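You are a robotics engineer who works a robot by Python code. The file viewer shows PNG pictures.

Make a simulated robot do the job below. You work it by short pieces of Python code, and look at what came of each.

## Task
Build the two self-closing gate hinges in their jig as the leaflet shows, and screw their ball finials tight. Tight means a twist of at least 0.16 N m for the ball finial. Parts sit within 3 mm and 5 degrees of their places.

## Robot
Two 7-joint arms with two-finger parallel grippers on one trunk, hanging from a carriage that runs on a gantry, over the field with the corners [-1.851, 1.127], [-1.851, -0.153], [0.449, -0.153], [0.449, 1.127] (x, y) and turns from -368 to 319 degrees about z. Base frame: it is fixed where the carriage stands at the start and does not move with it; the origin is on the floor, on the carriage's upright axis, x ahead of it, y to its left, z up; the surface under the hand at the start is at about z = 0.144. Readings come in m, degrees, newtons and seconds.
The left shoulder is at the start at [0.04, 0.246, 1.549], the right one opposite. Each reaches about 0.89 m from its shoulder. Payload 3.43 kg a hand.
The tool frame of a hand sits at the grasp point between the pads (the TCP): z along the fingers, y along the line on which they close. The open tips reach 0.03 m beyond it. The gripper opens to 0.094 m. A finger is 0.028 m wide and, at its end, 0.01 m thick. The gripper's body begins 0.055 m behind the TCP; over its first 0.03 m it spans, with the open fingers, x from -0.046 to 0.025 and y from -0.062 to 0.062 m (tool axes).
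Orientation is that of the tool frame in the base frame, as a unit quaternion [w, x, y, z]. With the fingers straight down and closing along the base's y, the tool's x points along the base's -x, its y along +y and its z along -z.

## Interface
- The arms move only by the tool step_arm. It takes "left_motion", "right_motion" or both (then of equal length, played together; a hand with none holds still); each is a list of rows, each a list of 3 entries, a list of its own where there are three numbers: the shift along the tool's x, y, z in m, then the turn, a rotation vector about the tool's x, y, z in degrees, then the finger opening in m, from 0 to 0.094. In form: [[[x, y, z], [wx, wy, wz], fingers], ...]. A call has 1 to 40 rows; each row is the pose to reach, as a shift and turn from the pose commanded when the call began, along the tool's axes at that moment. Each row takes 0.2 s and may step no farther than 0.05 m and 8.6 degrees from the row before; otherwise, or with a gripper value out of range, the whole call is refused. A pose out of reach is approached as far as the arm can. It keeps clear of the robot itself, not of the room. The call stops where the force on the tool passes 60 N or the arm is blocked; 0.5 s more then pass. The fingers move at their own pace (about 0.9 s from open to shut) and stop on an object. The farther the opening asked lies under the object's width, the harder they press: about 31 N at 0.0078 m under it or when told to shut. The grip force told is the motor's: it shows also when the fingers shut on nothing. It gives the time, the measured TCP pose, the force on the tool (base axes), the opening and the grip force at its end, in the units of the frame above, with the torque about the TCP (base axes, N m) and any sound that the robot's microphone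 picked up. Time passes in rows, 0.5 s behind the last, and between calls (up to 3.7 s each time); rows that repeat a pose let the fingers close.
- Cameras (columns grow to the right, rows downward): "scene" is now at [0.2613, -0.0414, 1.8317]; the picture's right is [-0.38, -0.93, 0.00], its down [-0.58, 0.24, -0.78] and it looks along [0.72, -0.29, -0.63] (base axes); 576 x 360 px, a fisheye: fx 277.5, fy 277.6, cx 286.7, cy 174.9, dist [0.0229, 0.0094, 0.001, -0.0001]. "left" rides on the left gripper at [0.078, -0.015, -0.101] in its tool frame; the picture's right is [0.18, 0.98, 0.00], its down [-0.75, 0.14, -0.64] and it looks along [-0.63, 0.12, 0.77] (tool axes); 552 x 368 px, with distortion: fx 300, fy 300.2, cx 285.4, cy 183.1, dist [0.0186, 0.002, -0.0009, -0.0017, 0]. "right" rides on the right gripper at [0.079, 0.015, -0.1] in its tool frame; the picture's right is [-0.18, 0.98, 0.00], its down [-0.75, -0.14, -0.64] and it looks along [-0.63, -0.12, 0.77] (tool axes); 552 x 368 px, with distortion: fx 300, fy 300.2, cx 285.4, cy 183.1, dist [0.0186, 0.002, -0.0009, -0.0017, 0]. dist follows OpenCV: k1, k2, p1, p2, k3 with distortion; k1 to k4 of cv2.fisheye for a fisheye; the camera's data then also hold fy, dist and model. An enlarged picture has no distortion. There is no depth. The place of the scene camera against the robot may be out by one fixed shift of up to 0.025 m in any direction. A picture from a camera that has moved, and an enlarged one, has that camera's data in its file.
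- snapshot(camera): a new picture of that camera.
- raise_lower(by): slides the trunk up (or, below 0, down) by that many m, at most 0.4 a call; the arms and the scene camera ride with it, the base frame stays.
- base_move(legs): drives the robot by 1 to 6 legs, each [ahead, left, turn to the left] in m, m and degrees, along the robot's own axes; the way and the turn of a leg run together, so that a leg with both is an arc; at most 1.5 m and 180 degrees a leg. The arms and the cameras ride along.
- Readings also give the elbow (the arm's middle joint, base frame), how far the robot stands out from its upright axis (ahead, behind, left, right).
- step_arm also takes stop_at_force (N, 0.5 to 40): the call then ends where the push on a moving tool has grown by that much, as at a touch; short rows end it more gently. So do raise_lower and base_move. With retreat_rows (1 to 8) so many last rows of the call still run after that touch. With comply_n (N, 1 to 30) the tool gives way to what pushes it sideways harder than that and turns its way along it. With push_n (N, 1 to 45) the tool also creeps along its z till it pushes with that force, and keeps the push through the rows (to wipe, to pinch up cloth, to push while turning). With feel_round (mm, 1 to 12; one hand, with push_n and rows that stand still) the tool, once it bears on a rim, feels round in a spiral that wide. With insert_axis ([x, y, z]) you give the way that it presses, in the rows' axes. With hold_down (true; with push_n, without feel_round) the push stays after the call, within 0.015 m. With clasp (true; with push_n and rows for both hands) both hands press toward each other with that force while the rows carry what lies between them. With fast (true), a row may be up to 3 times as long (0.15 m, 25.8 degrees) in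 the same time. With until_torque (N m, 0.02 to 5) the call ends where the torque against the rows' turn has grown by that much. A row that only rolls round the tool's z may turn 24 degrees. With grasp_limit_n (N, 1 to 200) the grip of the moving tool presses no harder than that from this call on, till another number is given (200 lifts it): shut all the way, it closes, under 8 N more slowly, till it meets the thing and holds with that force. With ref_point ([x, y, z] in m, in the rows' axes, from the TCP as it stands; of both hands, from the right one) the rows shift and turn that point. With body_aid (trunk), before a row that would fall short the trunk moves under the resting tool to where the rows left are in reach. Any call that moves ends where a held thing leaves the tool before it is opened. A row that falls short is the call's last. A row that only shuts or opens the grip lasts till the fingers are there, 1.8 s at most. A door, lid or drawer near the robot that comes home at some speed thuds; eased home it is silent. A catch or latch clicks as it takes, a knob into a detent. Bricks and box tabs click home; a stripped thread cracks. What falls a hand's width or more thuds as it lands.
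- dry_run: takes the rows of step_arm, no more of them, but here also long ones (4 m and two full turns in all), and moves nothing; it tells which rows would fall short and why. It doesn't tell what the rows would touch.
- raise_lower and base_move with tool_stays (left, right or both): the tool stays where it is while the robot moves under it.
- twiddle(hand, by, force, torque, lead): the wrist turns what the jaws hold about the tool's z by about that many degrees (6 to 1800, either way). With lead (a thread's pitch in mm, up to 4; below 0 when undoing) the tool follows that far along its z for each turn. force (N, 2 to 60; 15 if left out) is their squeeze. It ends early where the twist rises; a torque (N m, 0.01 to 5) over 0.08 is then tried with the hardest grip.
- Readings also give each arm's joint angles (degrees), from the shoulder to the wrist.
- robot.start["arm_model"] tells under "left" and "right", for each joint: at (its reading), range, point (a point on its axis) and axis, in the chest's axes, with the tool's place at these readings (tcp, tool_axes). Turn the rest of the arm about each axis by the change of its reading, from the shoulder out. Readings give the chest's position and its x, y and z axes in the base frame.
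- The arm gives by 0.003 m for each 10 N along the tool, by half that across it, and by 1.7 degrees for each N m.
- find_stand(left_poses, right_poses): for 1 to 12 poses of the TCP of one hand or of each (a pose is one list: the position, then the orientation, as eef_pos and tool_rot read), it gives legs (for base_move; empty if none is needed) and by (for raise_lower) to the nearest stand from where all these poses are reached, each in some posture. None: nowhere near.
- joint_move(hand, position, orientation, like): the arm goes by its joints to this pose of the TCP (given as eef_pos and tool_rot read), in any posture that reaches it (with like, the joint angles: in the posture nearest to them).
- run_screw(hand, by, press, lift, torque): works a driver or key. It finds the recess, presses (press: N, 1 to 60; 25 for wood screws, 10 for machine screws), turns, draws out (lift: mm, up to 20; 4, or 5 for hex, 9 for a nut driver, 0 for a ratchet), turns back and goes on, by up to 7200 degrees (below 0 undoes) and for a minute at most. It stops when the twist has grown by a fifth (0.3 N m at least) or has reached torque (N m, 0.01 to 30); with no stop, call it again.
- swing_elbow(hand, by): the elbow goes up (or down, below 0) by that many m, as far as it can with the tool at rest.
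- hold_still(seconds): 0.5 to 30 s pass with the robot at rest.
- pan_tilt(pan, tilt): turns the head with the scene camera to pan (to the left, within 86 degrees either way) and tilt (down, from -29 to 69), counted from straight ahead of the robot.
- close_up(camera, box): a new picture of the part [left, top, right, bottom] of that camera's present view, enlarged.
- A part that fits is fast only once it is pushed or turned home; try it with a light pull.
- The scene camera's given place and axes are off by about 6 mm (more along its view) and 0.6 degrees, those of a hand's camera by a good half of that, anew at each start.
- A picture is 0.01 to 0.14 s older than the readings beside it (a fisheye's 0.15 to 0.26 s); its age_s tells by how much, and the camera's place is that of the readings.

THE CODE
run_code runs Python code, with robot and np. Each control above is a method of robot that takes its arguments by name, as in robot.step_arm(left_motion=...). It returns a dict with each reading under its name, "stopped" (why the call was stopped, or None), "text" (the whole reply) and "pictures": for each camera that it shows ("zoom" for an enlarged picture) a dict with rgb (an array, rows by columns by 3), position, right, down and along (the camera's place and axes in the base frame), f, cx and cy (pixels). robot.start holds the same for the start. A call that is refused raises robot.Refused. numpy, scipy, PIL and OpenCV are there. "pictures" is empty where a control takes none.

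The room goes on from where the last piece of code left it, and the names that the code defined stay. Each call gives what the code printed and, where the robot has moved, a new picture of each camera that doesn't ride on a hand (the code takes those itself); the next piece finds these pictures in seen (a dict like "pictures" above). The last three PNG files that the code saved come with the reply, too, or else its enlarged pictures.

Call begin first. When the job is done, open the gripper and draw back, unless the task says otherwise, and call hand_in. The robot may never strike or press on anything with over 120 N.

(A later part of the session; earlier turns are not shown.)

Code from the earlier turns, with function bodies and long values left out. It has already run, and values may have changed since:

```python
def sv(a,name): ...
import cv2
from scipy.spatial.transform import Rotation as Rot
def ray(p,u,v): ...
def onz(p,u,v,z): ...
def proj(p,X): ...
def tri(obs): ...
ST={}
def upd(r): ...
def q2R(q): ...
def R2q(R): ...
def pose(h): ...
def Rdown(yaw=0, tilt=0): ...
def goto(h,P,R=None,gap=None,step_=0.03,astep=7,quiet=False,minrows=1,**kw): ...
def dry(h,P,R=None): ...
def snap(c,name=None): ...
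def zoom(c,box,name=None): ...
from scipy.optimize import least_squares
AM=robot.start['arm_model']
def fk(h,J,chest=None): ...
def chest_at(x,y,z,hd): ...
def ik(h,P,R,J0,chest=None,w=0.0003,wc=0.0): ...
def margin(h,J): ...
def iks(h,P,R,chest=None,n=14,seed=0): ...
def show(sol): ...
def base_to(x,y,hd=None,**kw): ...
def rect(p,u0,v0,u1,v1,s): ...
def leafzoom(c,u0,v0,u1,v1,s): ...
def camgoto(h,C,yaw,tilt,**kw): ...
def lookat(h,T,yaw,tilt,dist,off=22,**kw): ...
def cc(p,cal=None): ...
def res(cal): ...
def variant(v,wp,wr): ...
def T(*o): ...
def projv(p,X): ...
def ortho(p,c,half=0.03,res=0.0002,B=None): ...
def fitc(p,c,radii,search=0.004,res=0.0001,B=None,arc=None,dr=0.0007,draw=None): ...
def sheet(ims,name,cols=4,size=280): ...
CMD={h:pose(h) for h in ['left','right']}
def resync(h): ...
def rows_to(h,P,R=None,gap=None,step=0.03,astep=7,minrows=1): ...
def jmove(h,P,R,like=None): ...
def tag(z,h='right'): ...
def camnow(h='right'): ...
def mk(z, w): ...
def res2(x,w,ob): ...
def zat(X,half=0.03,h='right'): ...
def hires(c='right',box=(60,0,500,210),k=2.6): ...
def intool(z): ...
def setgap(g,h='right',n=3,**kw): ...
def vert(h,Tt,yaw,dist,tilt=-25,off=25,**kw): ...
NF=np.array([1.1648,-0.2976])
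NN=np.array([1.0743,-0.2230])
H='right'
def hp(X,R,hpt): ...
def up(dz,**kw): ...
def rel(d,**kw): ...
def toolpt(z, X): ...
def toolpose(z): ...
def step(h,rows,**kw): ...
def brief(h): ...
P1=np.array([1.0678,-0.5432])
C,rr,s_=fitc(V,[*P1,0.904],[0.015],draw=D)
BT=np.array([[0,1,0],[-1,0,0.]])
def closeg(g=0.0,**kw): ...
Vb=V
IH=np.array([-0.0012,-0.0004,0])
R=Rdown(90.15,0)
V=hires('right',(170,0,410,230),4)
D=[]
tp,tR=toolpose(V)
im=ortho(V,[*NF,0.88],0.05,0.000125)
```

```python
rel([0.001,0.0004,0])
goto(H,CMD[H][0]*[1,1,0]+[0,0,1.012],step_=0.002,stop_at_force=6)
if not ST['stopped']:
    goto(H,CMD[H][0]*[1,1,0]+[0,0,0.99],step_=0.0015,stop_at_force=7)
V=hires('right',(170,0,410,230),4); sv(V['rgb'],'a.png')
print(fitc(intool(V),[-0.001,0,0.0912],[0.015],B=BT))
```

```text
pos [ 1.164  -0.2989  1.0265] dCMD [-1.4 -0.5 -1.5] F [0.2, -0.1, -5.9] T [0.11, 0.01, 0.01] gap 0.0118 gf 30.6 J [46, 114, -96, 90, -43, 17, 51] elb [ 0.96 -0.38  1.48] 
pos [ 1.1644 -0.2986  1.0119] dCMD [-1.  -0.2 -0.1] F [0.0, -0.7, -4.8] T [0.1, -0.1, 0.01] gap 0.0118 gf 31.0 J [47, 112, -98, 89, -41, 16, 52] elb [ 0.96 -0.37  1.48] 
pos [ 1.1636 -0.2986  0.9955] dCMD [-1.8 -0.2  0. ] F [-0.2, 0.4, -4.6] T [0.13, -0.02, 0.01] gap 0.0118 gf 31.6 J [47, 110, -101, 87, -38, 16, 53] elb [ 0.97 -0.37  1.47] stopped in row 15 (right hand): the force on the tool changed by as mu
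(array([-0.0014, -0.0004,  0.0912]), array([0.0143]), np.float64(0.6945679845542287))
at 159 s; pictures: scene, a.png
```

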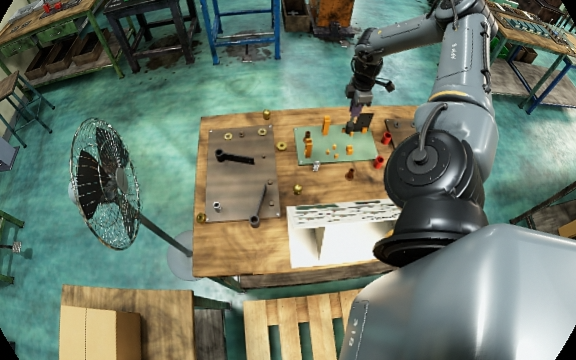

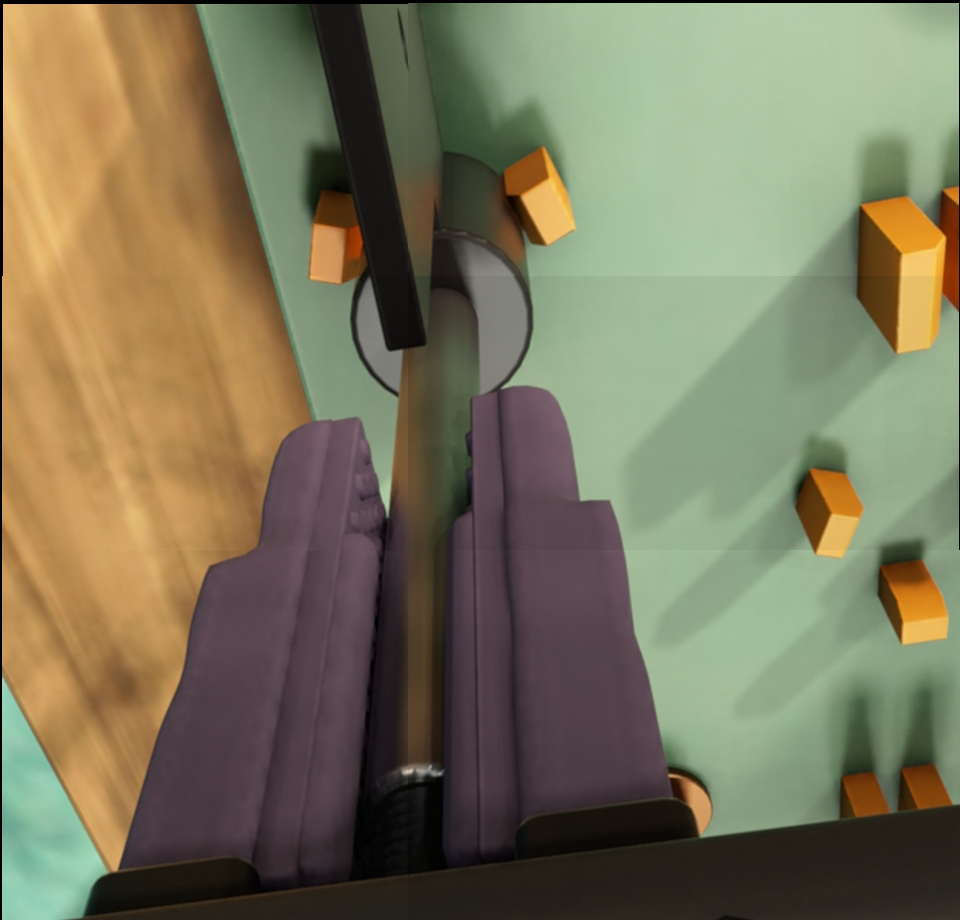

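```python
rel([0,0,-0.0012],minrows=2)
setgap(0.04,n=2); up(0.095,step_=0.015)
lookat(H,[1.165,-0.32,0.96],90,-25,0.27,25)
V=hires('right',(150,10,430,200),4); sv(ortho(V,[1.165,-0.33,0.96],0.06,0.00015),'a.png')
print(fitc(V,[*NF,1.034],[0.004],dr=0.0004))
goto(H,[1.08,-0.45,1.11],Rdown(170,-10))
lookat(H,[0.962,-0.64,0.96],240,-25,0.27,25)
V=hires('right',(150,10,430,200),4); PV=[V]; sv(ortho(V,[0.962,-0.64,0.96],0.06,0.000125),'b.png')
```

```text
pos [ 1.1641 -0.2991  0.9956] dCMD [-1.3 -0.7  1.3] F [-0.7, 0.8, -2.2] T [0.17, 0.03, 0.02] gap 0.0118 gf 31.3 J [47, 110, -101, 87, -38, 16, 53] elb [ 0.97 -0.37  1.47] 
pos [ 1.1655 -0.2976  1.0882] dCMD [ 0.1  0.8 -1.1] F [-0.5, -0.3, -0.4] T [-0.01, 0.02, 0.01] gap 0.0397 gf 0.1 J [44, 121, -87, 94, -50, 20, 50] elb [ 0.94 -0.39  1.51] 
pos [ 1.1709 -0.2909  1.1052] dCMD [-1.  -0.2 -0.8] F [0.0, 0.0, -0.5] T [0.02, 0.02, -0.02] gap 0.0397 gf 0.0 J [26, 110, -64, 90, -75, 5, 56] elb [ 0.98 -0.33  1.5 ] 
(array([ 1.1637, -0.2979,  1.034 ]), array([0.004]), np.float64(0.8021779222196277))
pos [ 1.0783 -0.4494  1.109 ] dCMD [-1.7  0.6 -1. ] F [0.2, 0.7, -0.1] T [-0.01, -0.02, -0.02] gap 0.0397 gf 0.1 J [30, 139, -111, 110, -10, 14, -31] elb [ 0.87 -0.39  1.61] 
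resync None [0.0421 0.0658 0.0015] [ -2.3034   4.8035 -21.3211]
>> right hand out of reach, approached as far as the arm can: row 8 (row 8: joint 2, 3 at its end (1 is at the shoulder); short by 0.009 m and 2.0 degrees)
pos [ 0.9835 -0.5962  1.1075] dCMD [0. 0. 0.] F [1.2, 0.5, -0.4] T [-0.03, 0.03, 0.0] gap 0.0397 gf 0.1 J [48, 146, -147, 92, 18, 37, -92] elb [ 0.8  -0.47  1.57]
at 169 s; pictures: scene, a.png, b.png
```

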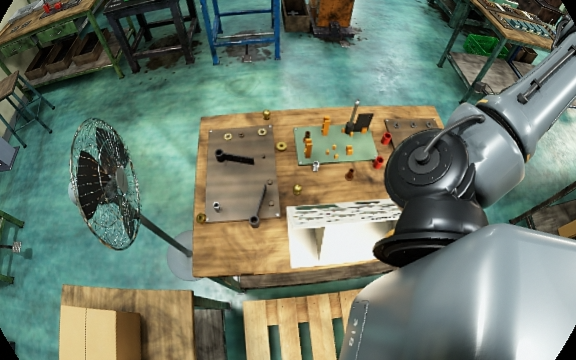

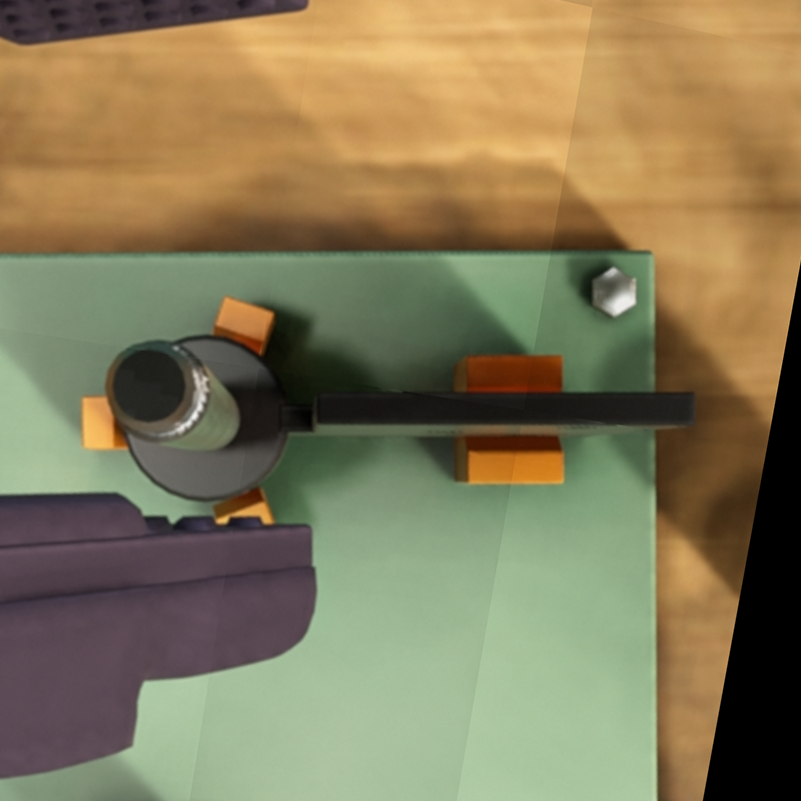

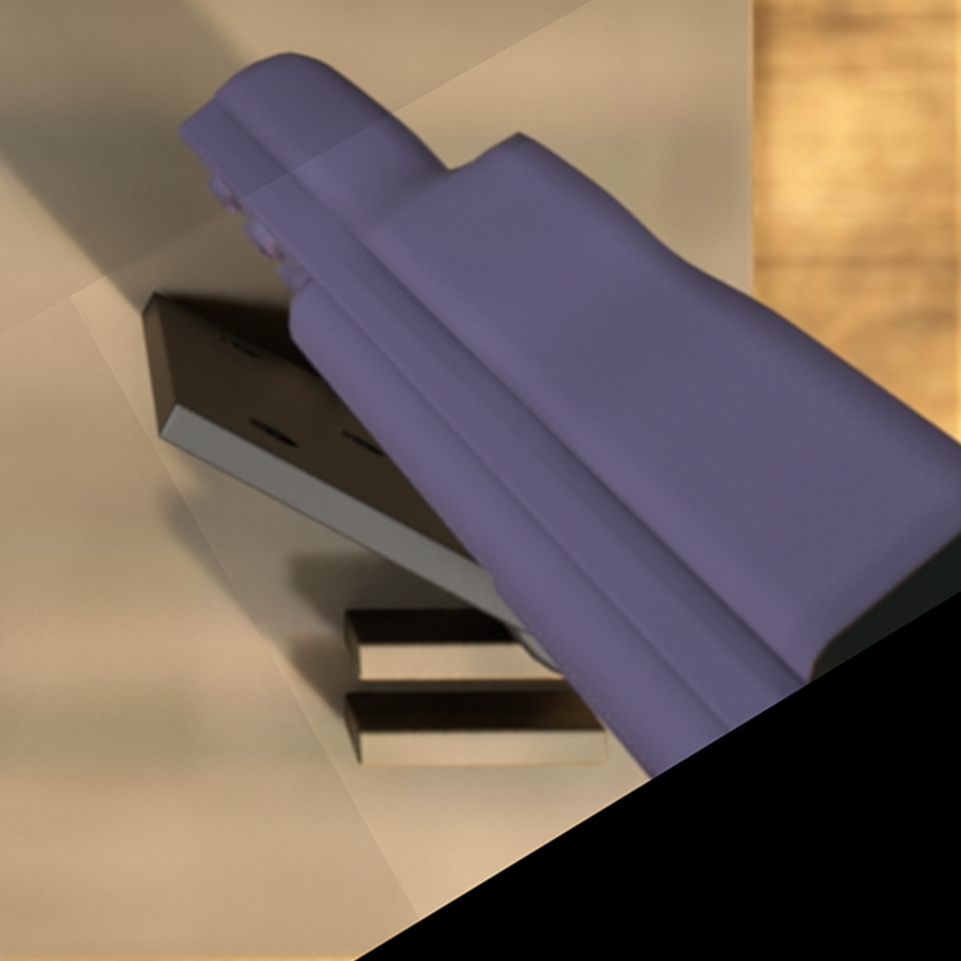

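```python
r=upd(robot.swing_elbow(hand=H,by=-0.12)); print(r['stopped']); brief(H); resync(H)
P2=np.array([0.9337,-0.668])
R=Rdown(241.9,0)
J,e=ik(H,np.array([*P2,1.1]),R,ST['right_joint angles'],wc=0.001); print(J,e)
J,e=ik(H,np.array([*P2,0.995]),R,J,wc=0.001); print(J,e,fk(H,J)[2][3])
dry(H,[*P2,1.1],R)
```

```text
None
pos [ 0.9836 -0.5965  1.1076] dCMD [ 0.1 -0.3  0.1] F [-0.9, -0.3, 0.1] T [0.0, -0.01, 0.02] gap 0.0397 gf 0.0 J [48, 146, -147, 92, 18, 37, -92] elb [ 0.8  -0.47  1.57] 
[  47.6724  143.3821 -146.9986   87.2219   -4.6329   35.4916 -127.0742] 8.831314595843414e-06
[  71.2854  145.5694 -146.9399   77.181   -24.1835   27.1437 -141.4691] 8.898572190203674e-06 [ 0.7869 -0.5107  1.4701]
every row is in reach
at 169 s; pictures: scene
```

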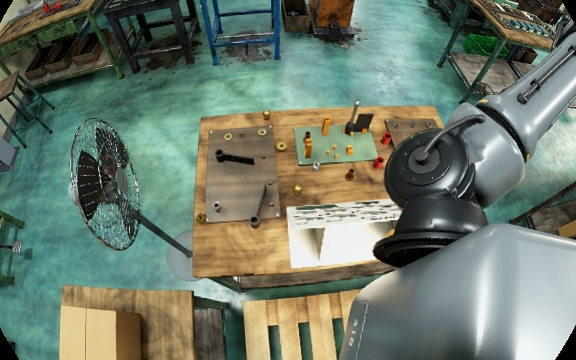

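```python
def family(P,R,J0=None,j1s=range(-60,61,15),h='right'):
    rg=np.array(AM[h]['range']); out=[]
    J=np.array(ST[h+'_joint angles'] if J0 is None else J0,float)
    for j1 in j1s:
        def f(x):
            p,r,_=fk(h,np.r_[j1,x]); return np.r_[p-P,0.2*Rot.from_matrix(R.T@r).as_rotvec()]
        s=least_squares(f,np.clip(J[1:],rg[1:,0]+1,rg[1:,1]-1),bounds=(rg[1:,0],rg[1:,1]),max_nfev=60)
        Jn=np.r_[j1,s.x]
        if np.linalg.norm(s.fun)<0.001: out.append((Jn,0,fk(h,Jn)[2][3],margin(h,Jn).min()))
    return out
for z_ in [1.1,0.995]:
    print(z_); show(family(np.array([*P2,z_]),R,[-30,95,-115,80,60,10,-70]))
```

```text
1.1
0.995
[ -60.   75. -101.   66.   71.    0.  -72.] elbow [ 0.949 -0.399  1.356] margin 6
[ -45.   73. -124.   64.   76.   -6.  -68.] elbow [ 0.949 -0.393  1.335] margin 8
at 169 s; pictures: none, as the robot has not moved
```

```python
keys=dict(leaf2hi=([*P2,1.1],242,0),leaf2=([*P2,0.995],242,0),nearhi=([*NN,1.07],90,0),near=([*NN,0.995],90,0),W1=([1.18,-0.653,0.89],150,-30),W4=([1.18,-0.50,0.89],150,-30),farhi=([1.165,-0.28,1.08],90,-30),seat=([1.165,-0.28,0.93],90,-30),nseat=([1.074,-0.21,0.93],90,-30))
for hd in [40,50]:
    ch=chest_at(0.44,-0.146,1.41,hd); print('hd',hd)
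    for k,(P,yaw,tilt) in keys.items():
        J0=[10,90,-85,85,0,0,160-yaw]
        J,e=ik('right',np.array(P),Rdown(yaw,tilt),J0,ch,wc=0.001)
        print(' ',k,np.round(J),round(e,4),fk('right',J,ch)[2][3])
```

```text
hd 40
  leaf2hi [  -7.  129.  -89.  103.    7.   26. -108.] 0.0 [ 0.8282 -0.5103  1.5985]
  leaf2 [  -9.  114.  -86.   94.    5.   19. -109.] 0.0 [ 0.8504 -0.5447  1.5154]
  nearhi [  94.   71. -108.   97.  -76.   -1.   66.] 0.0 [ 0.9337 -0.4602  1.409 ]
  near [ 76.  69. -99.  91. -69.  -5.  62.] 0.0 [ 0.9367 -0.448   1.369 ]
  W1 [ 18.  79. -75.  50. -17.  -1. -36.] 0.0 [ 0.867  -0.5353  1.3215]
  W4 [ 27.  78. -71.  69. -30. -22. -32.] 0.0 [ 0.8795 -0.5226  1.3246]
  farhi [ 102.   43. -139.   64.  -83.   10.   56.] 0.0 [ 0.9678 -0.3095  1.4408]
  seat [  71.   36. -112.   33.  -78.   -4.   43.] 0.0 [ 0.9486 -0.2669  1.3013]
  nseat [  81.   36. -128.   65.  -76.    1.   73.] 0.0 [ 0.9597 -0.2621  1.3452]
hd 50
  leaf2hi [ -16.  122. -110.   98.   36.   24.  -98.] 0.0 [ 0.9073 -0.445   1.5597]
  leaf2 [ -17.  107. -104.   90.   32.   17.  -97.] 0.0 [ 0.9178 -0.4766  1.4817]
  nearhi [ 49.  89. -61. 104. -78.  -4.  65.] 0.0 [ 0.9361 -0.464   1.3989]
  near [ 49.  85. -73.  99. -67.  -7.  62.] 0.0 [ 0.9443 -0.4486  1.3769]
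  W1 [ -3.  84. -80.  51.  -0.   3. -13.] 0.0 [ 0.9107 -0.4866  1.3415]
  W4 [ 10.  88. -72.  73. -19. -16. -18.] 0.0 [ 0.9234 -0.4775  1.3676]
  farhi [ 110.   62. -144.   75.  -84.    3.   59.] 0.0 [ 0.9886 -0.3249  1.4474]
  seat [  71.   55. -114.   53.  -75.   -5.   53.] 0.0 [ 0.9845 -0.2887  1.329 ]
  nseat [  79.   53. -124.   76.  -77.   -4.   77.] 0.0 [ 0.9895 -0.2704  1.3515]
at 169 s; pictures: none, as the robot has not moved
```

```python
def turn_to(hd,stay=True):
    bh=ST['robot x, y, heading'][2]
    kw=dict(tool_stays='right') if stay else {}
    r=upd(robot.base_move(legs=[[0,0,float(hd-bh)]],**kw)); print(ST['robot x, y, heading'],r['stopped']); brief(H); resync(H)
turn_to(50)
J,e=ik(H,np.array([0.96,-0.62,1.12]),Rdown(220,-10),[-16,122,-110,98,36,24,-70],wc=0.001); print(J,e)
jmove(H,[0.96,-0.62,1.12],Rdown(220,-10),J)
lookat(H,[0.955,-0.63,0.96],242,-20,0.27,22,gap=0.06)
V=hires('right',(150,10,430,200),4); PV=[V]; sv(ortho(V,[0.955,-0.635,0.96],0.06,0.000125),'b.png')
```

```text
[0.4398, -0.1474, 50.0] None
pos [ 0.9845 -0.5961  1.1056] dCMD [ 0.9  0.4 -2. ] F [0.5, 0.5, 0.0] T [-0.01, 0.01, 0.0] gap 0.0397 gf 0.0 J [29, 134, -115, 104, 11, 28, -90] elb [ 0.78 -0.53  1.59] 
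[ -15.1256  125.8038 -109.7175  102.8916   44.4211   21.4902  -73.8102] 1.929162857910054e-06
pos [ 0.9603 -0.6192  1.1204] dCMD [-24.2 -23.1  14.8] F [0.1, 0.0, 0.1] T [0.01, -0.01, 0.0] gap 0.0397 gf 0.1 J [-14, 126, -110, 103, 44, 22, -74] elb [ 0.9  -0.44  1.58] 
elbow [0.9, -0.4356, 1.582] chest [0.4402, -0.1458, 1.4091]
pos [ 0.9346 -0.6539  1.109 ] dCMD [ 0.1 -0.1  0.2] F [-1.1, 0.2, 0.4] T [0.02, -0.01, 0.0] gap 0.0598 gf 0.0 J [-2, 114, -131, 88, 65, 27, -90] elb [ 0.89 -0.49  1.53]
at 176 s; pictures: scene, b.png
```

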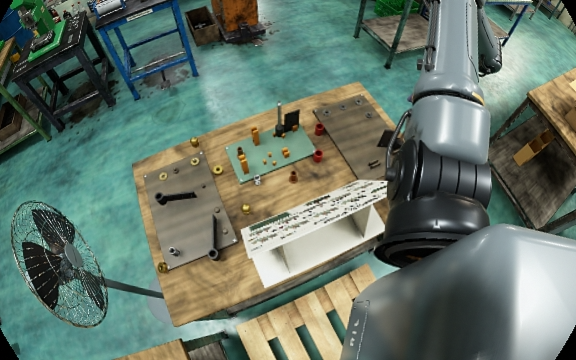

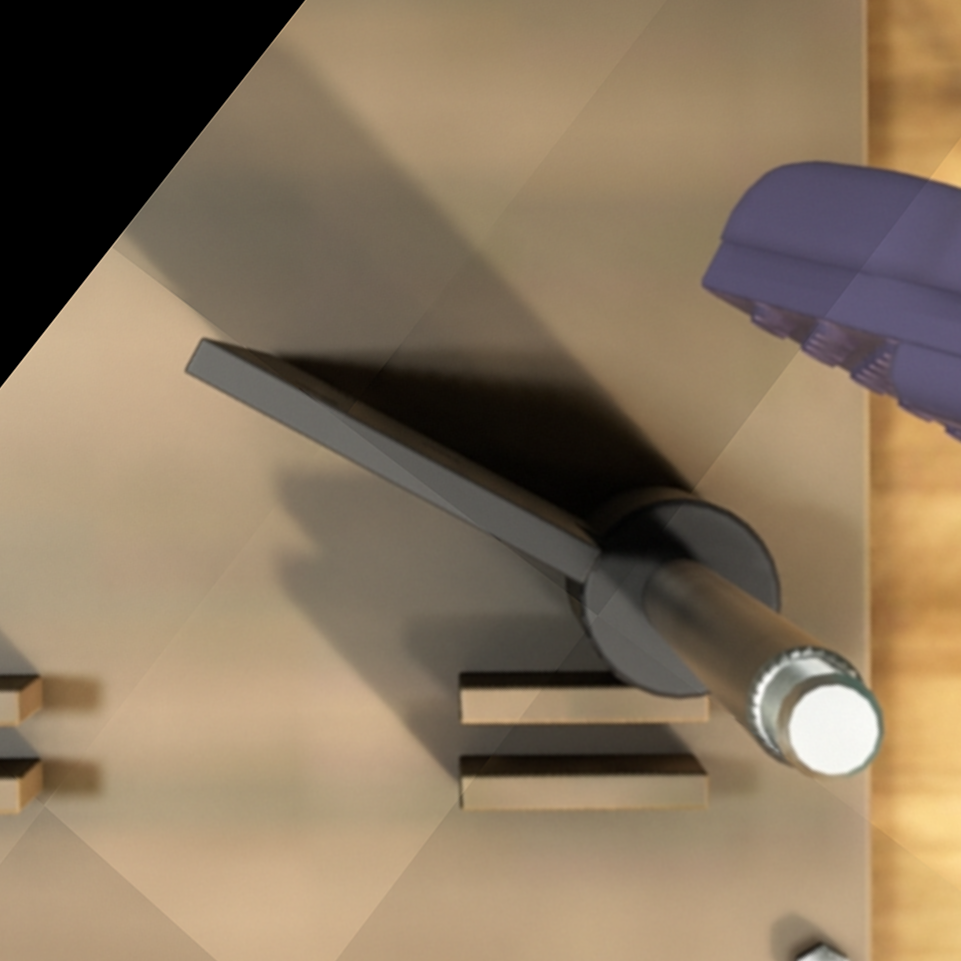

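```python
a=fitc(V,[*P2,1.0345],[0.004],dr=0.0004); b=fitc(V,[*P2,0.904],[0.015]); print(a,b)
P2=(a[0][:2]+b[0][:2])/2
R=Rdown(241.9,0)
goto(H,[*P2,1.09],R,gap=0.04)
goto(H,[*P2,0.995],R,step_=0.01,stop_at_force=5)
Vb=hires('right',(170,0,410,230),4)
print(fitc(intool(Vb),[-0.001,0,0.0912],[0.015],B=BT))
sv(ortho(intool(Vb),[0.02,0,0.035],0.04,0.000125,B=BT),'a.png')
```

```text
(array([ 0.9351, -0.6664,  1.0345]), array([0.0041]), np.float64(1.1107663133842993)) (array([ 0.9355, -0.666 ,  0.904 ]), array([0.0147]), np.float64(0.5581952230376229))
pos [ 0.9358 -0.6664  1.091 ] dCMD [ 0.5 -0.2  1. ] F [0.1, 0.0, 0.0] T [0.02, -0.02, 0.0] gap 0.0397 gf 0.2 J [-21, 119, -108, 97, 40, 22, -96] elb [ 0.92 -0.44  1.55] 
pos [ 0.9345 -0.6649  0.9939] dCMD [-0.8  1.3 -1.1] F [0.7, -0.7, -0.1] T [0.0, -0.01, -0.01] gap 0.0397 gf 0.0 J [-20, 107, -102, 90, 33, 16, -96] elb [ 0.92 -0.47  1.48] 
(array([-0.0017,  0.0001,  0.0912]), array([0.0154]), np.float64(0.6499788739705857))
at 182 s; pictures: scene, a.png
```

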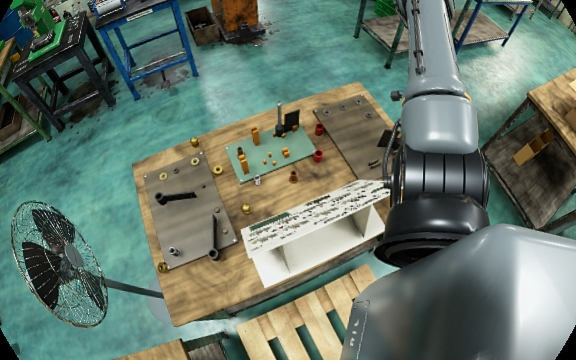

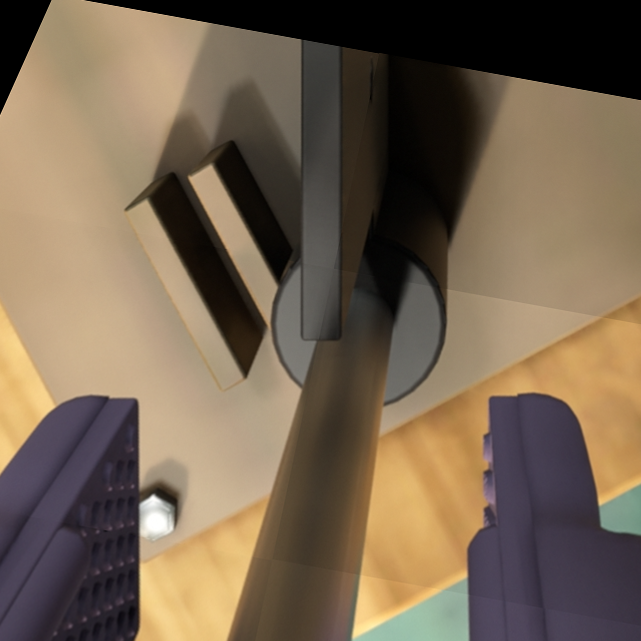

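```python
goto(H,None,None,gap=0.016,minrows=4,quiet=True)
closeg()
up(0.02,step_=0.005); up(0.055,step_=0.01)
goto(H,[1.0,-0.6,1.07],Rdown(200,0),step_=0.02,astep=5)
goto(H,[1.05,-0.48,1.07],Rdown(130,0),step_=0.02,astep=5)
turn_to(65)
R=Rdown(90.15,0)
goto(H,[1.06,-0.38,1.07],R,step_=0.02,astep=5)
V=hires('right',(170,0,410,230),4)
c=fitc(intool(V),[-0.0015,0,0.0912],[0.015],B=BT); print(c); IH=c[0]*[1,1,0]
goto(H,hp([*NN,1.065],R,IH),R,step_=0.02,astep=5)
goto(H,hp([*NN,1.028],R,IH),R,step_=0.01,stop_at_force=5)
V=hires('right',(170,0,410,230),4)
c=fitc(intool(V),[-0.0015,0,0.0912],[0.015],B=BT); print(c)
tp,tR=toolpose(V); print(tp+tR@np.array([c[0][0],c[0][1],0.135]))
im=ortho(V,[*NN,0.88],0.05,0.000125)
cv2.circle(im,(400,400),int(0.0243/0.000125),(0,255,255),1); sv(im,'b.png')
```

```text
pos [ 0.9359 -0.6666  0.9955] dCMD [ 0.6 -0.4  0.5] F [0.3, 0.0, -0.3] T [-0.05, -0.01, -0.03] gap 0.0114 gf 31.3 J [-20, 107, -102, 90, 33, 16, -96] elb [ 0.92 -0.47  1.48] 
pos [ 0.9356 -0.6664  1.0143] dCMD [ 0.3 -0.2 -0.7] F [-0.2, -0.2, -6.2] T [-0.05, 0.06, 0.0] gap 0.0114 gf 30.6 J [-20, 110, -103, 92, 34, 17, -96] elb [ 0.92 -0.47  1.49] 
pos [ 0.9354 -0.6664  1.07  ] dCMD [ 0.1 -0.2  0. ] F [-0.8, 1.0, -5.5] T [-0.09, 0.06, 0.01] gap 0.0114 gf 31.0 J [-21, 117, -106, 96, 38, 20, -95] elb [ 0.92 -0.45  1.53] 
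pos [ 0.9997 -0.6011  1.0701] dCMD [-0.3 -1.1  0.1] F [-0.5, -0.2, -6.0] T [-0.03, 0.08, -0.01] gap 0.0114 gf 31.5 J [-16, 124, -92, 99, 20, 23, -53] elb [ 0.91 -0.43  1.56] 
pos [ 1.0506 -0.4799  1.0693] dCMD [ 0.6  0.1 -0.7] F [-0.4, 0.6, -6.1] T [0.1, 0.07, 0.02] gap 0.0114 gf 31.3 J [-5, 126, -72, 106, -11, 20, 17] elb [ 0.89 -0.44  1.59] 
[0.4425, -0.1471, 65.2] None
pos [ 1.0506 -0.4797  1.0688] dCMD [ 0.6  0.3 -1.2] F [1.1, 0.3, -6.2] T [0.11, 0.09, 0.02] gap 0.0114 gf 30.9 J [6, 126, -107, 104, 8, 22, 18] elb [ 0.93 -0.36  1.58] 
pos [ 1.0612 -0.3796  1.0704] dCMD [1.2 0.4 0.4] F [-0.6, 0.4, -5.4] T [0.1, 0.03, -0.02] gap 0.0114 gf 31.2 J [11, 129, -91, 112, -10, 16, 62] elb [ 0.92 -0.36  1.6 ] 
(array([-0.0015, -0.0009,  0.0912]), array([0.0148]), np.float64(0.7530446690132654))
pos [ 1.0725 -0.2239  1.0662] dCMD [-0.9  0.6  1.2] F [0.1, 0.1, -6.0] T [0.13, 0.0, 0.0] gap 0.0114 gf 30.7 J [7, 122, -62, 116, -30, 10, 76] elb [ 0.95 -0.34  1.57] 
pos [ 1.0726 -0.2251  1.0289] dCMD [-0.8 -0.6  0.9] F [-1.1, 0.0, -6.5] T [0.11, 0.0, 0.0] gap 0.0114 gf 31.3 J [5, 116, -62, 112, -30, 7, 75] elb [ 0.97 -0.34  1.54] 
(array([-0.0015, -0.0009,  0.0912]), array([0.0147]), np.float64(0.7469272007136362))
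[ 1.0736 -0.223   0.8939]
at 202 s; pictures: scene, b.png
```

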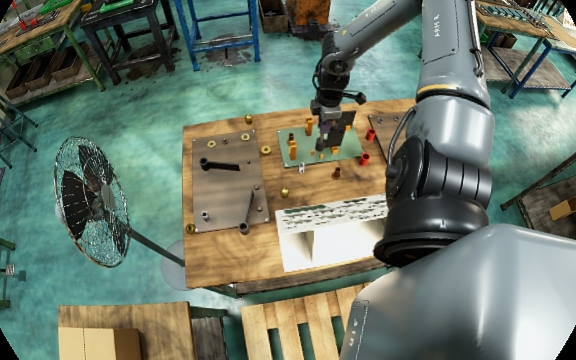

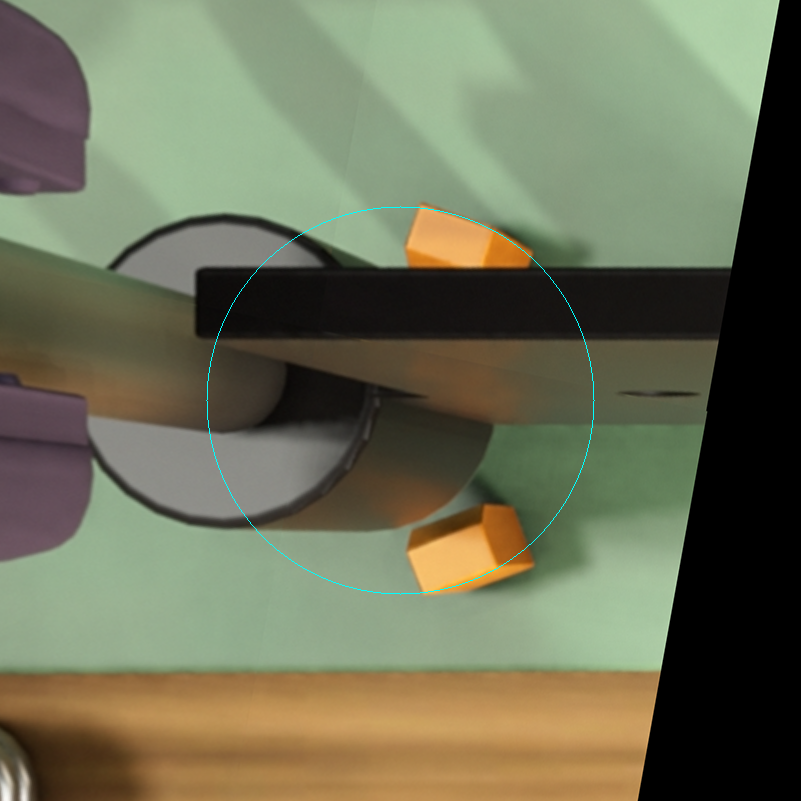

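```python
rel([0.001,0.0002,0])
goto(H,CMD[H][0]*[1,1,0]+[0,0,1.012],step_=0.002,stop_at_force=6)
if not ST['stopped']:
    goto(H,CMD[H][0]*[1,1,0]+[0,0,0.99],step_=0.0015,stop_at_force=7)
if CMD[H][0][2]<0.9975:
    rel([0,0,-0.0012],minrows=2)
    setgap(0.04,n=2); up(0.095,step_=0.015)
    lookat(H,[1.074,-0.245,0.96],90,-25,0.27,25,gap=0.07)
    V=hires('right',(150,10,430,200),4); sv(ortho(V,[1.074,-0.255,0.96],0.06,0.00015),'a.png')
    print(fitc(V,[*NN,1.034],[0.004],dr=0.0004))
```

```text
pos [ 1.0731 -0.2249  1.0287] dCMD [-1.3 -0.6  0.7] F [-0.2, 0.6, -4.8] T [0.14, -0.01, -0.03] gap 0.0114 gf 31.4 J [5, 116, -62, 112, -30, 7, 75] elb [ 0.97 -0.34  1.54] 
pos [ 1.0734 -0.2236  1.0136] dCMD [-1.   0.7  1.6] F [0.2, 0.9, -6.2] T [0.11, -0.07, 0.03] gap 0.0114 gf 31.5 J [4, 114, -62, 111, -30, 6, 74] elb [ 0.97 -0.34  1.52] 
pos [ 1.0732 -0.2245  0.9969] dCMD [-1.2 -0.2  0. ] F [-0.4, 0.5, -5.9] T [0.1, 0.0, 0.02] gap 0.0114 gf 30.6 J [3, 111, -62, 109, -30, 5, 74] elb [ 0.98 -0.34  1.5 ] stopped in row 15 (right hand): the force on the tool changed by as mu
pos [ 1.0736 -0.2247  0.9969] dCMD [-0.8 -0.4  1.2] F [-0.4, 1.1, -2.5] T [0.0, 0.0, -0.04] gap 0.0114 gf 30.4 J [3, 111, -62, 109, -30, 5, 74] elb [ 0.98 -0.34  1.5 ] 
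pos [ 1.0732 -0.2249  1.0906] dCMD [-1.2 -0.6 -0.1] F [0.1, -0.2, -0.2] T [0.02, -0.01, -0.01] gap 0.0398 gf 0.2 J [8, 125, -61, 117, -32, 13, 76] elb [ 0.94 -0.34  1.58] 
pos [ 1.0806 -0.2158  1.1045] dCMD [-0.3 -0.1 -1.5] F [-0.2, 0.2, 0.3] T [0.0, 0.02, -0.03] gap 0.0696 gf 0.1 J [-17, 122, -28, 111, -62, 12, 84] elb [ 0.98 -0.27  1.56] 
(array([ 1.0744, -0.2231,  1.034 ]), array([0.0039]), np.float64(0.8769937564316906))
at 213 s; pictures: scene, a.png
```

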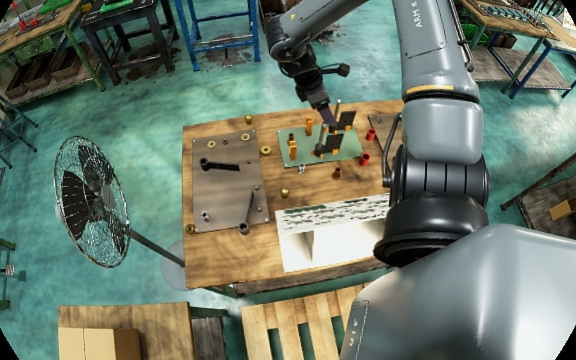

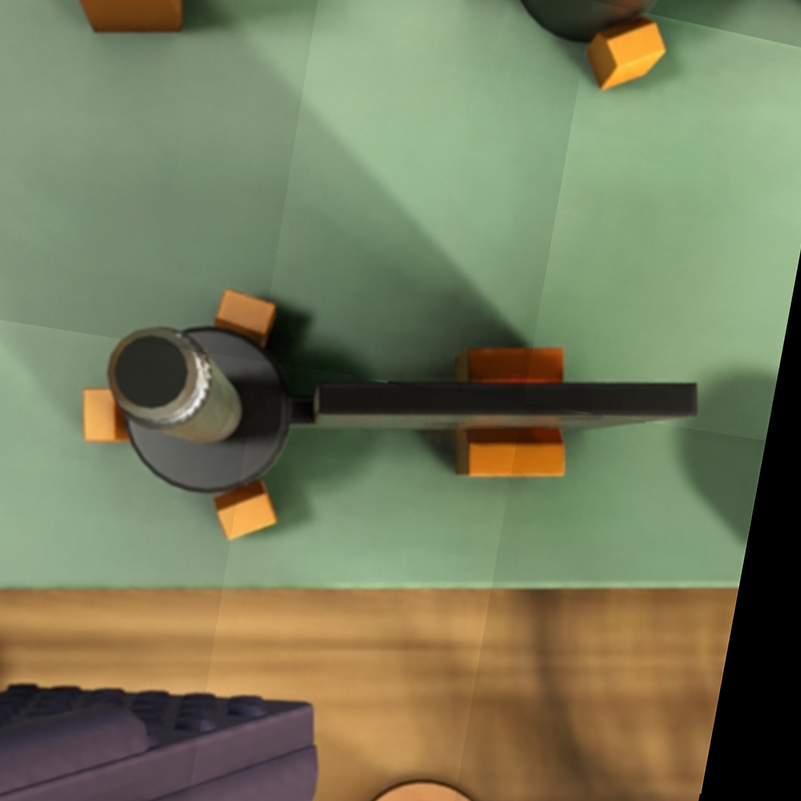

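```python
def multi(views,X0,radii,**kw):
    X=np.array(X0,float); D=[]
    for it in range(2):
        obs=[]; D=[]; rs=[]
        for v in views:
            if v is None: continue
            C,rr,s_=fitc(v,X,radii,draw=D,**kw); obs.append((cc(v),*proj(cc(v),C))); rs.append(rr)
        X,e=tri(obs)
    return X,e,np.mean(rs,0),D
c=seen['scene']; u,v=proj(c,CMD[H][0]+[-0.036,0.023,0.08]); zs=zoom('scene',[u-50,v-50,u+50,v+50],'c.png')
VS={k:[] for k in ['tF','tN','kF','kN']}
for yaw,tilt in [(90,10),(20,10),(170,5)]:
    lookat(H,[1.12,-0.26,0.98],yaw,tilt,0.27,25)
    for k,X,hf in [('tF',[*NF,1.034],0.012),('tN',[*NN,1.034],0.012),('kF',[*NF,0.904],0.025),('kN',[*NN,0.904],0.025)]: VS[k].append(zat(X,hf))
DD=[]
for k,X,rad in [('tF',[*NF,1.034],0.004),('tN',[*NN,1.034],0.004),('kF',[*NF,0.904],0.015),('kN',[*NN,0.904],0.015)]:
    X,e,rr,D=multi(VS[k],X,[rad],dr=0.0004,search=0.003); print(k,X,e,rr); DD+=D
sheet(DD,'a.png',6,180)
```

```text
pos [ 1.1266 -0.3199  1.1154] dCMD [-0.3 -0.2 -1. ] F [0.3, 0.3, 0.3] T [-0.01, -0.02, -0.01] gap 0.0696 gf 0.2 J [21, 129, -84, 104, -19, 29, 61] elb [ 0.91 -0.39  1.58] 
pos [ 1.0645 -0.2864  1.1157] dCMD [-1.8  0.5 -0.7] F [-0.4, -0.3, -0.4] T [0.0, 0.0, -0.01] gap 0.0696 gf 0.0 J [34, 134, -83, 124, -32, 3, 134] elb [ 0.87 -0.43  1.59] 
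pos [ 1.1671 -0.2613  1.1196] dCMD [-1.   0.2 -1.5] F [-0.3, -0.3, -0.2] T [0.02, 0.02, 0.03] gap 0.0696 gf 0.0 J [-9, 127, -59, 95, -19, 37, -6] elb [ 0.96 -0.29  1.59] 
tF [ 1.1645 -0.2984  1.0358] [0.0002, 0.0004, 0.0006] [0.004]
tN [ 1.0739 -0.2234  1.0346] [0.0017, 0.0012, 0.0011] [0.004]
kF [ 1.1647 -0.2986  0.9056] [0.0002, 0.0002, 0.0002] [0.015]
kN [ 1.0733 -0.2231  0.9055] [0.0002, 0.0001, 0.0002] [0.0148]
at 222 s; pictures: scene, c.png, a.png
```

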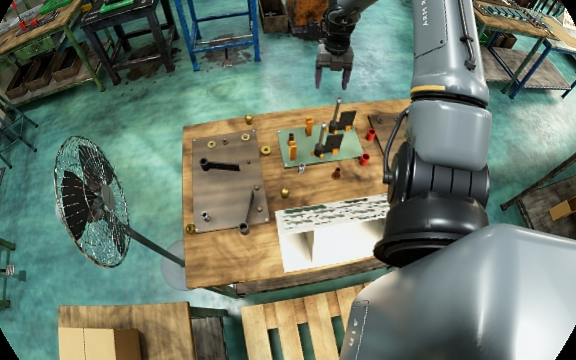

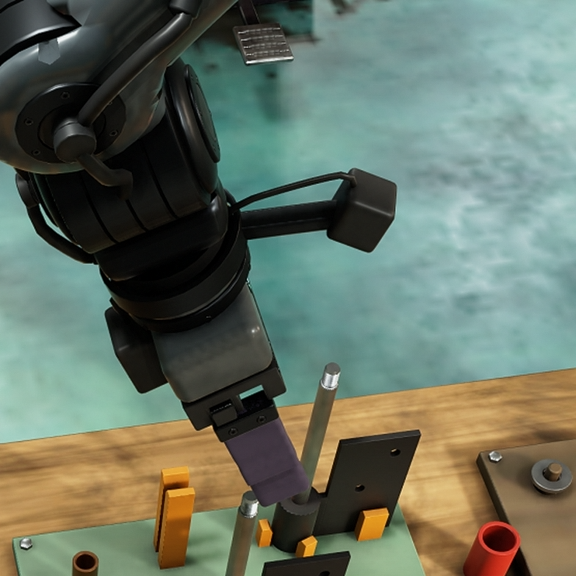

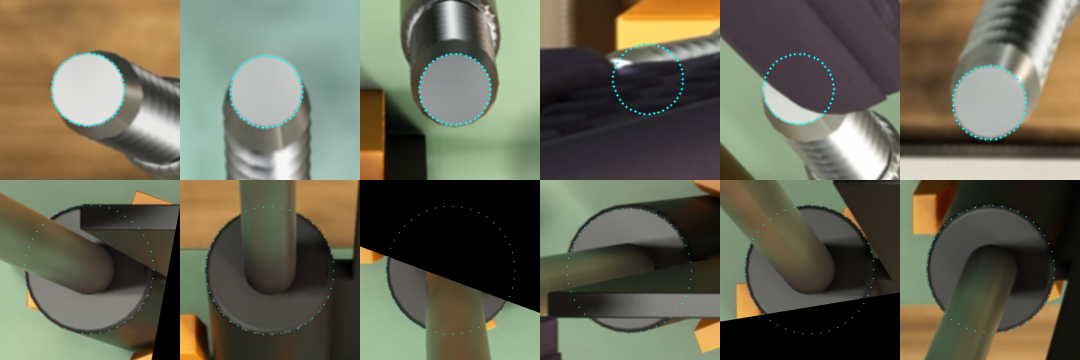

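```python
PIN={'F':np.array([1.1645,-0.2984]),'N':np.array([1.0737,-0.2232])}; ZTIP=1.0355; ZK=0.9055
goto(H,[1.12,-0.45,1.11],Rdown(170,-10))
turn_to(52)
WP={'W4':np.array([1.1807,-0.5025,0.8725]),'W3':np.array([1.1805,-0.578,0.8725]),'W1':np.array([1.18,-0.653,0.8725]),'W2':np.array([1.1054,-0.6535,0.8725])}
VS={k:[] for k in WP}
for yaw,tilt in [(10,10),(100,-5),(170,-25)]:
    lookat(H,[1.16,-0.6,0.87],yaw,tilt,0.3,25)
    for k,X in WP.items(): VS[k].append(zat(X,0.022))
DD=[]
for k,X in WP.items():
    X,e,rr,D=multi(VS[k],X,[0.015],dr=0.0004,search=0.003); print(k,X,e,rr); DD+=D
sheet(DD,'a.png',6,180)
sv(VS['W3'][0]['rgb'],'b.png')
```

```text
pos [ 1.1189 -0.4491  1.1095] dCMD [-1.1  0.9 -0.5] F [0.5, -0.1, 0.3] T [0.02, 0.0, 0.0] gap 0.0696 gf 0.1 J [7, 131, -98, 104, 3, 17, -19] elb [ 0.92 -0.35  1.61] 
[0.4396, -0.1434, 52.0] None
pos [ 1.1206 -0.4485  1.1099] dCMD [ 0.6  1.5 -0.1] F [0.0, -0.1, -0.9] T [0.01, -0.01, -0.01] gap 0.0696 gf 0.1 J [-3, 129, -68, 104, -11, 16, -19] elb [ 0.89 -0.42  1.6 ] 
pos [ 1.0851 -0.6195  1.0309] dCMD [-0.2 -0.2 -0.1] F [0.2, 0.0, 0.4] T [0.03, -0.04, -0.01] gap 0.0696 gf 0.1 J [47, 118, -112, 82, -19, 23, 111] elb [ 0.84 -0.54  1.5 ] 
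pos [ 1.171  -0.6315  1.0454] dCMD [-0.6 -0.4 -0. ] F [0.1, -0.3, 0.2] T [-0.02, -0.01, 0.01] gap 0.0696 gf 0.1 J [2, 103, -79, 56, -23, 41, 28] elb [ 0.93 -0.47  1.45] 
pos [ 1.1313 -0.5887  1.0468] dCMD [-0.9  0.3  0.8] F [0.7, -0.4, -0.6] T [0.02, -0.02, -0.01] gap 0.0696 gf 0.0 J [-4, 116, -91, 90, 17, 3, -23] elb [ 0.92 -0.45  1.53] 
W4 [ 1.1792 -0.502   0.8738] [0.0001, 0.0003, 0.0003] [0.0149]
W3 [ 1.1796 -0.5777  0.8743] [0.0002, 0.0002, 0.0003] [0.0149]
W1 [ 1.1798 -0.6533  0.8746] [0.0002, 0.0002, 0.0002] [0.0149]
W2 [ 1.1031 -0.6526  0.8756] [0.0009, 0.0018, 0.0026] [0.0147]
at 237 s; pictures: scene, a.png, b.png
```

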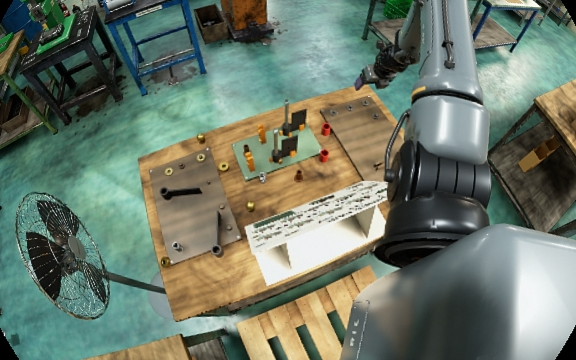

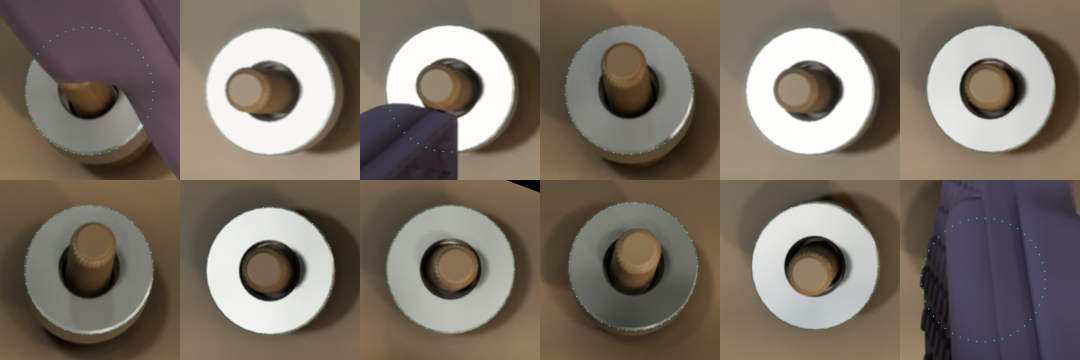

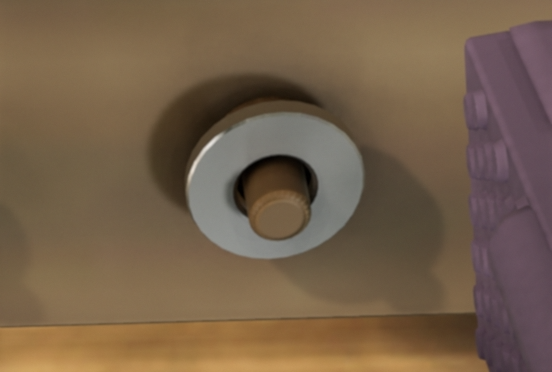

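```python
SAFE=1.10
def measure(X,radii,half=None,**kw):
    radii=list(np.atleast_1d(radii))
    z=zat(X,half or max(radii)+0.008); D=[]
    C,rr,s_=fitc(z,X,radii,draw=D,**kw)
    return C,toolpt(z,C),rr,s_,D[0],z
def approach(X,radii,depth,hpt,R,gap,hs=(0.05,0.018),**kw):
    X=np.array(X,float); hpt=np.array(hpt,float); D=[]; off=np.zeros(3)
    for i,hh in enumerate(hs):
        goto(H,hp(X+off+[0,0,hh-depth],R,hpt),R,gap=gap,quiet=True,**({} if i==0 else dict(step_=0.008,stop_at_force=4)))
        if ST['stopped']: print('STOPPED',ST['stopped']); return None
        C,t,rr,s_,im,z=measure(X,radii,**kw); D.append(im)
        e=R@(t-hpt); e[2]=0; off+=e
        print(' at',hh,'centre',C,'r',rr,'score',round(s_,2),'corr',np.round(e*1000,1))
        if np.linalg.norm(e)>0.005: print('BIG'); sheet(D,'a.png',3,350); return None
        X[:2]=C[:2]; off=np.r_[(CMD[H][0]+R@hpt+e-X)[:2],0]
    goto(H,hp(X+off+[0,0,hs[-1]-depth],R,hpt),R,quiet=True)
    goto(H,hp(X+off+[0,0,-depth],R,hpt),R,step_=0.002,stop_at_force=4)
    C,t,rr,s_,im,z=measure(X,radii,**kw); D.append(im); print(' final',C,'tool',t,'err',np.round(R@(t-hpt)*1000,1),rr)
    z=zat(X,0.035)
    out=np.vstack([np.hstack([cv2.resize(d,(184,184)) for d in D[-3:]]+[np.zeros((184,184,3),np.uint8)]*(3-len(D[-3:]))),z['rgb'][:,:552]]); sv(out,'a.png')
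    return t
HW=np.array([-0.004,0,0.0245])
WP={'W4':np.array([1.1792,-0.502,0.8742]),'W3':np.array([1.1796,-0.5777,0.8742]),'W1':np.array([1.1798,-0.6533,0.8742]),'W2':np.array([1.1045,-0.6533,0.8742])}
R=Rdown(165,-30)
t=approach(WP['W4'],[0.007,0.015],0.002,HW,R,0.045,dr=0.0004)
```

```text
at 0.05 centre [ 1.1784 -0.5035  0.8742] r [0.0064 0.0147] score 0.84 corr [-0.6 -1.4  0. ]
 at 0.018 centre [ 1.1786 -0.5025  0.8742] r [0.0073 0.0152] score 0.84 corr [0.6 0.3 0. ]
pos [ 1.1697 -0.5     0.8951] dCMD [-1.   0.8 -0.3] F [0.2, 0.1, 0.0] T [0.01, 0.0, 0.0] gap 0.0448 gf 0.1 J [-2, 92, -73, 78, -1, -13, -26] elb [ 0.93 -0.47  1.39] 
 final [ 1.179  -0.5024  0.8742] tool [-0.0034 -0.0001  0.0228] err [-0.3  0.2  1.8] [0.0072 0.0151]
at 243 s; pictures: scene, a.png
```

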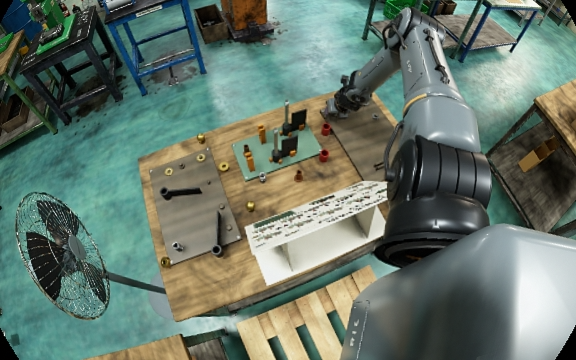

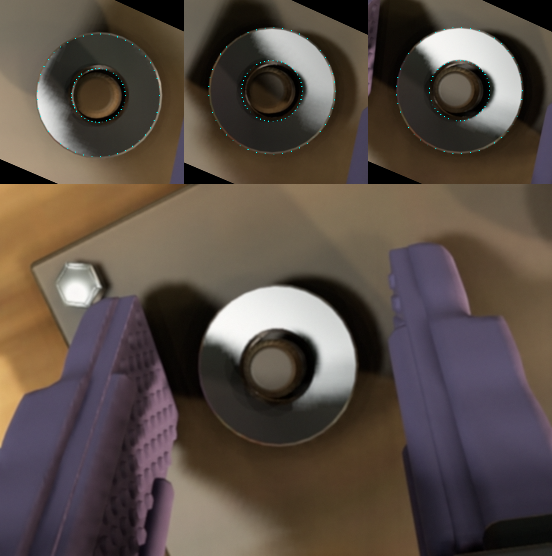

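```python
def Btool(R):
    dn=R.T@np.array([0,0,-1.]); yv=np.array([0,1.,0]); fw=np.cross(yv,dn); fw/=np.linalg.norm(fw)
    return np.array([np.cross(dn,fw),-fw])
def inhand(t,radii,half=0.03,**kw):
    p,R=CMD[H]; z=zat(p+R@t,half); D=[]
    C,rr,s_=fitc(intool(z),t,radii,B=Btool(R),draw=D,**kw)
    print(' in hand',C,rr,round(s_,2),'shift',np.round((C-t)*1000,1)); return C,D[0],z
def grab(t,radii,width,lift=0.05,**kw):
    goto(H,None,None,gap=width+0.005,minrows=3,quiet=True)
    closeg()
    up(0.015,step_=0.003,quiet=True,stop_at_force=8); 
    if ST['stopped']: print('STOP',ST['stopped'])
    up(lift-0.015,step_=0.012)
    C,im,z=inhand(t,radii,**kw)
    sv(np.hstack([z['rgb'],cv2.resize(im,(z['rgb'].shape[0],)*2)]),'a.png'); return C
IH=grab(t,[0.0072,0.015],0.030,dr=0.0004)
```

```text
pos [ 1.1697 -0.4999  0.8951] dCMD [-1.   0.9 -0.3] F [0.2, 0.0, -0.7] T [0.05, -0.02, 0.01] gap 0.0278 gf 30.4 J [-2, 92, -73, 78, -1, -13, -26] elb [ 0.93 -0.47  1.39] 
pos [ 1.1693 -0.5003  0.9449] dCMD [-1.4  0.5 -0.5] F [0.5, 0.4, -0.8] T [-0.01, 0.01, -0.02] gap 0.0278 gf 30.6 J [-3, 100, -74, 85, -2, -13, -23] elb [ 0.93 -0.47  1.44] 
 in hand [-0.0033 -0.0001  0.0228] [0.0073 0.0149] 0.86 shift [0. 0. 0.]
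at 248 s; pictures: scene, a.png
```

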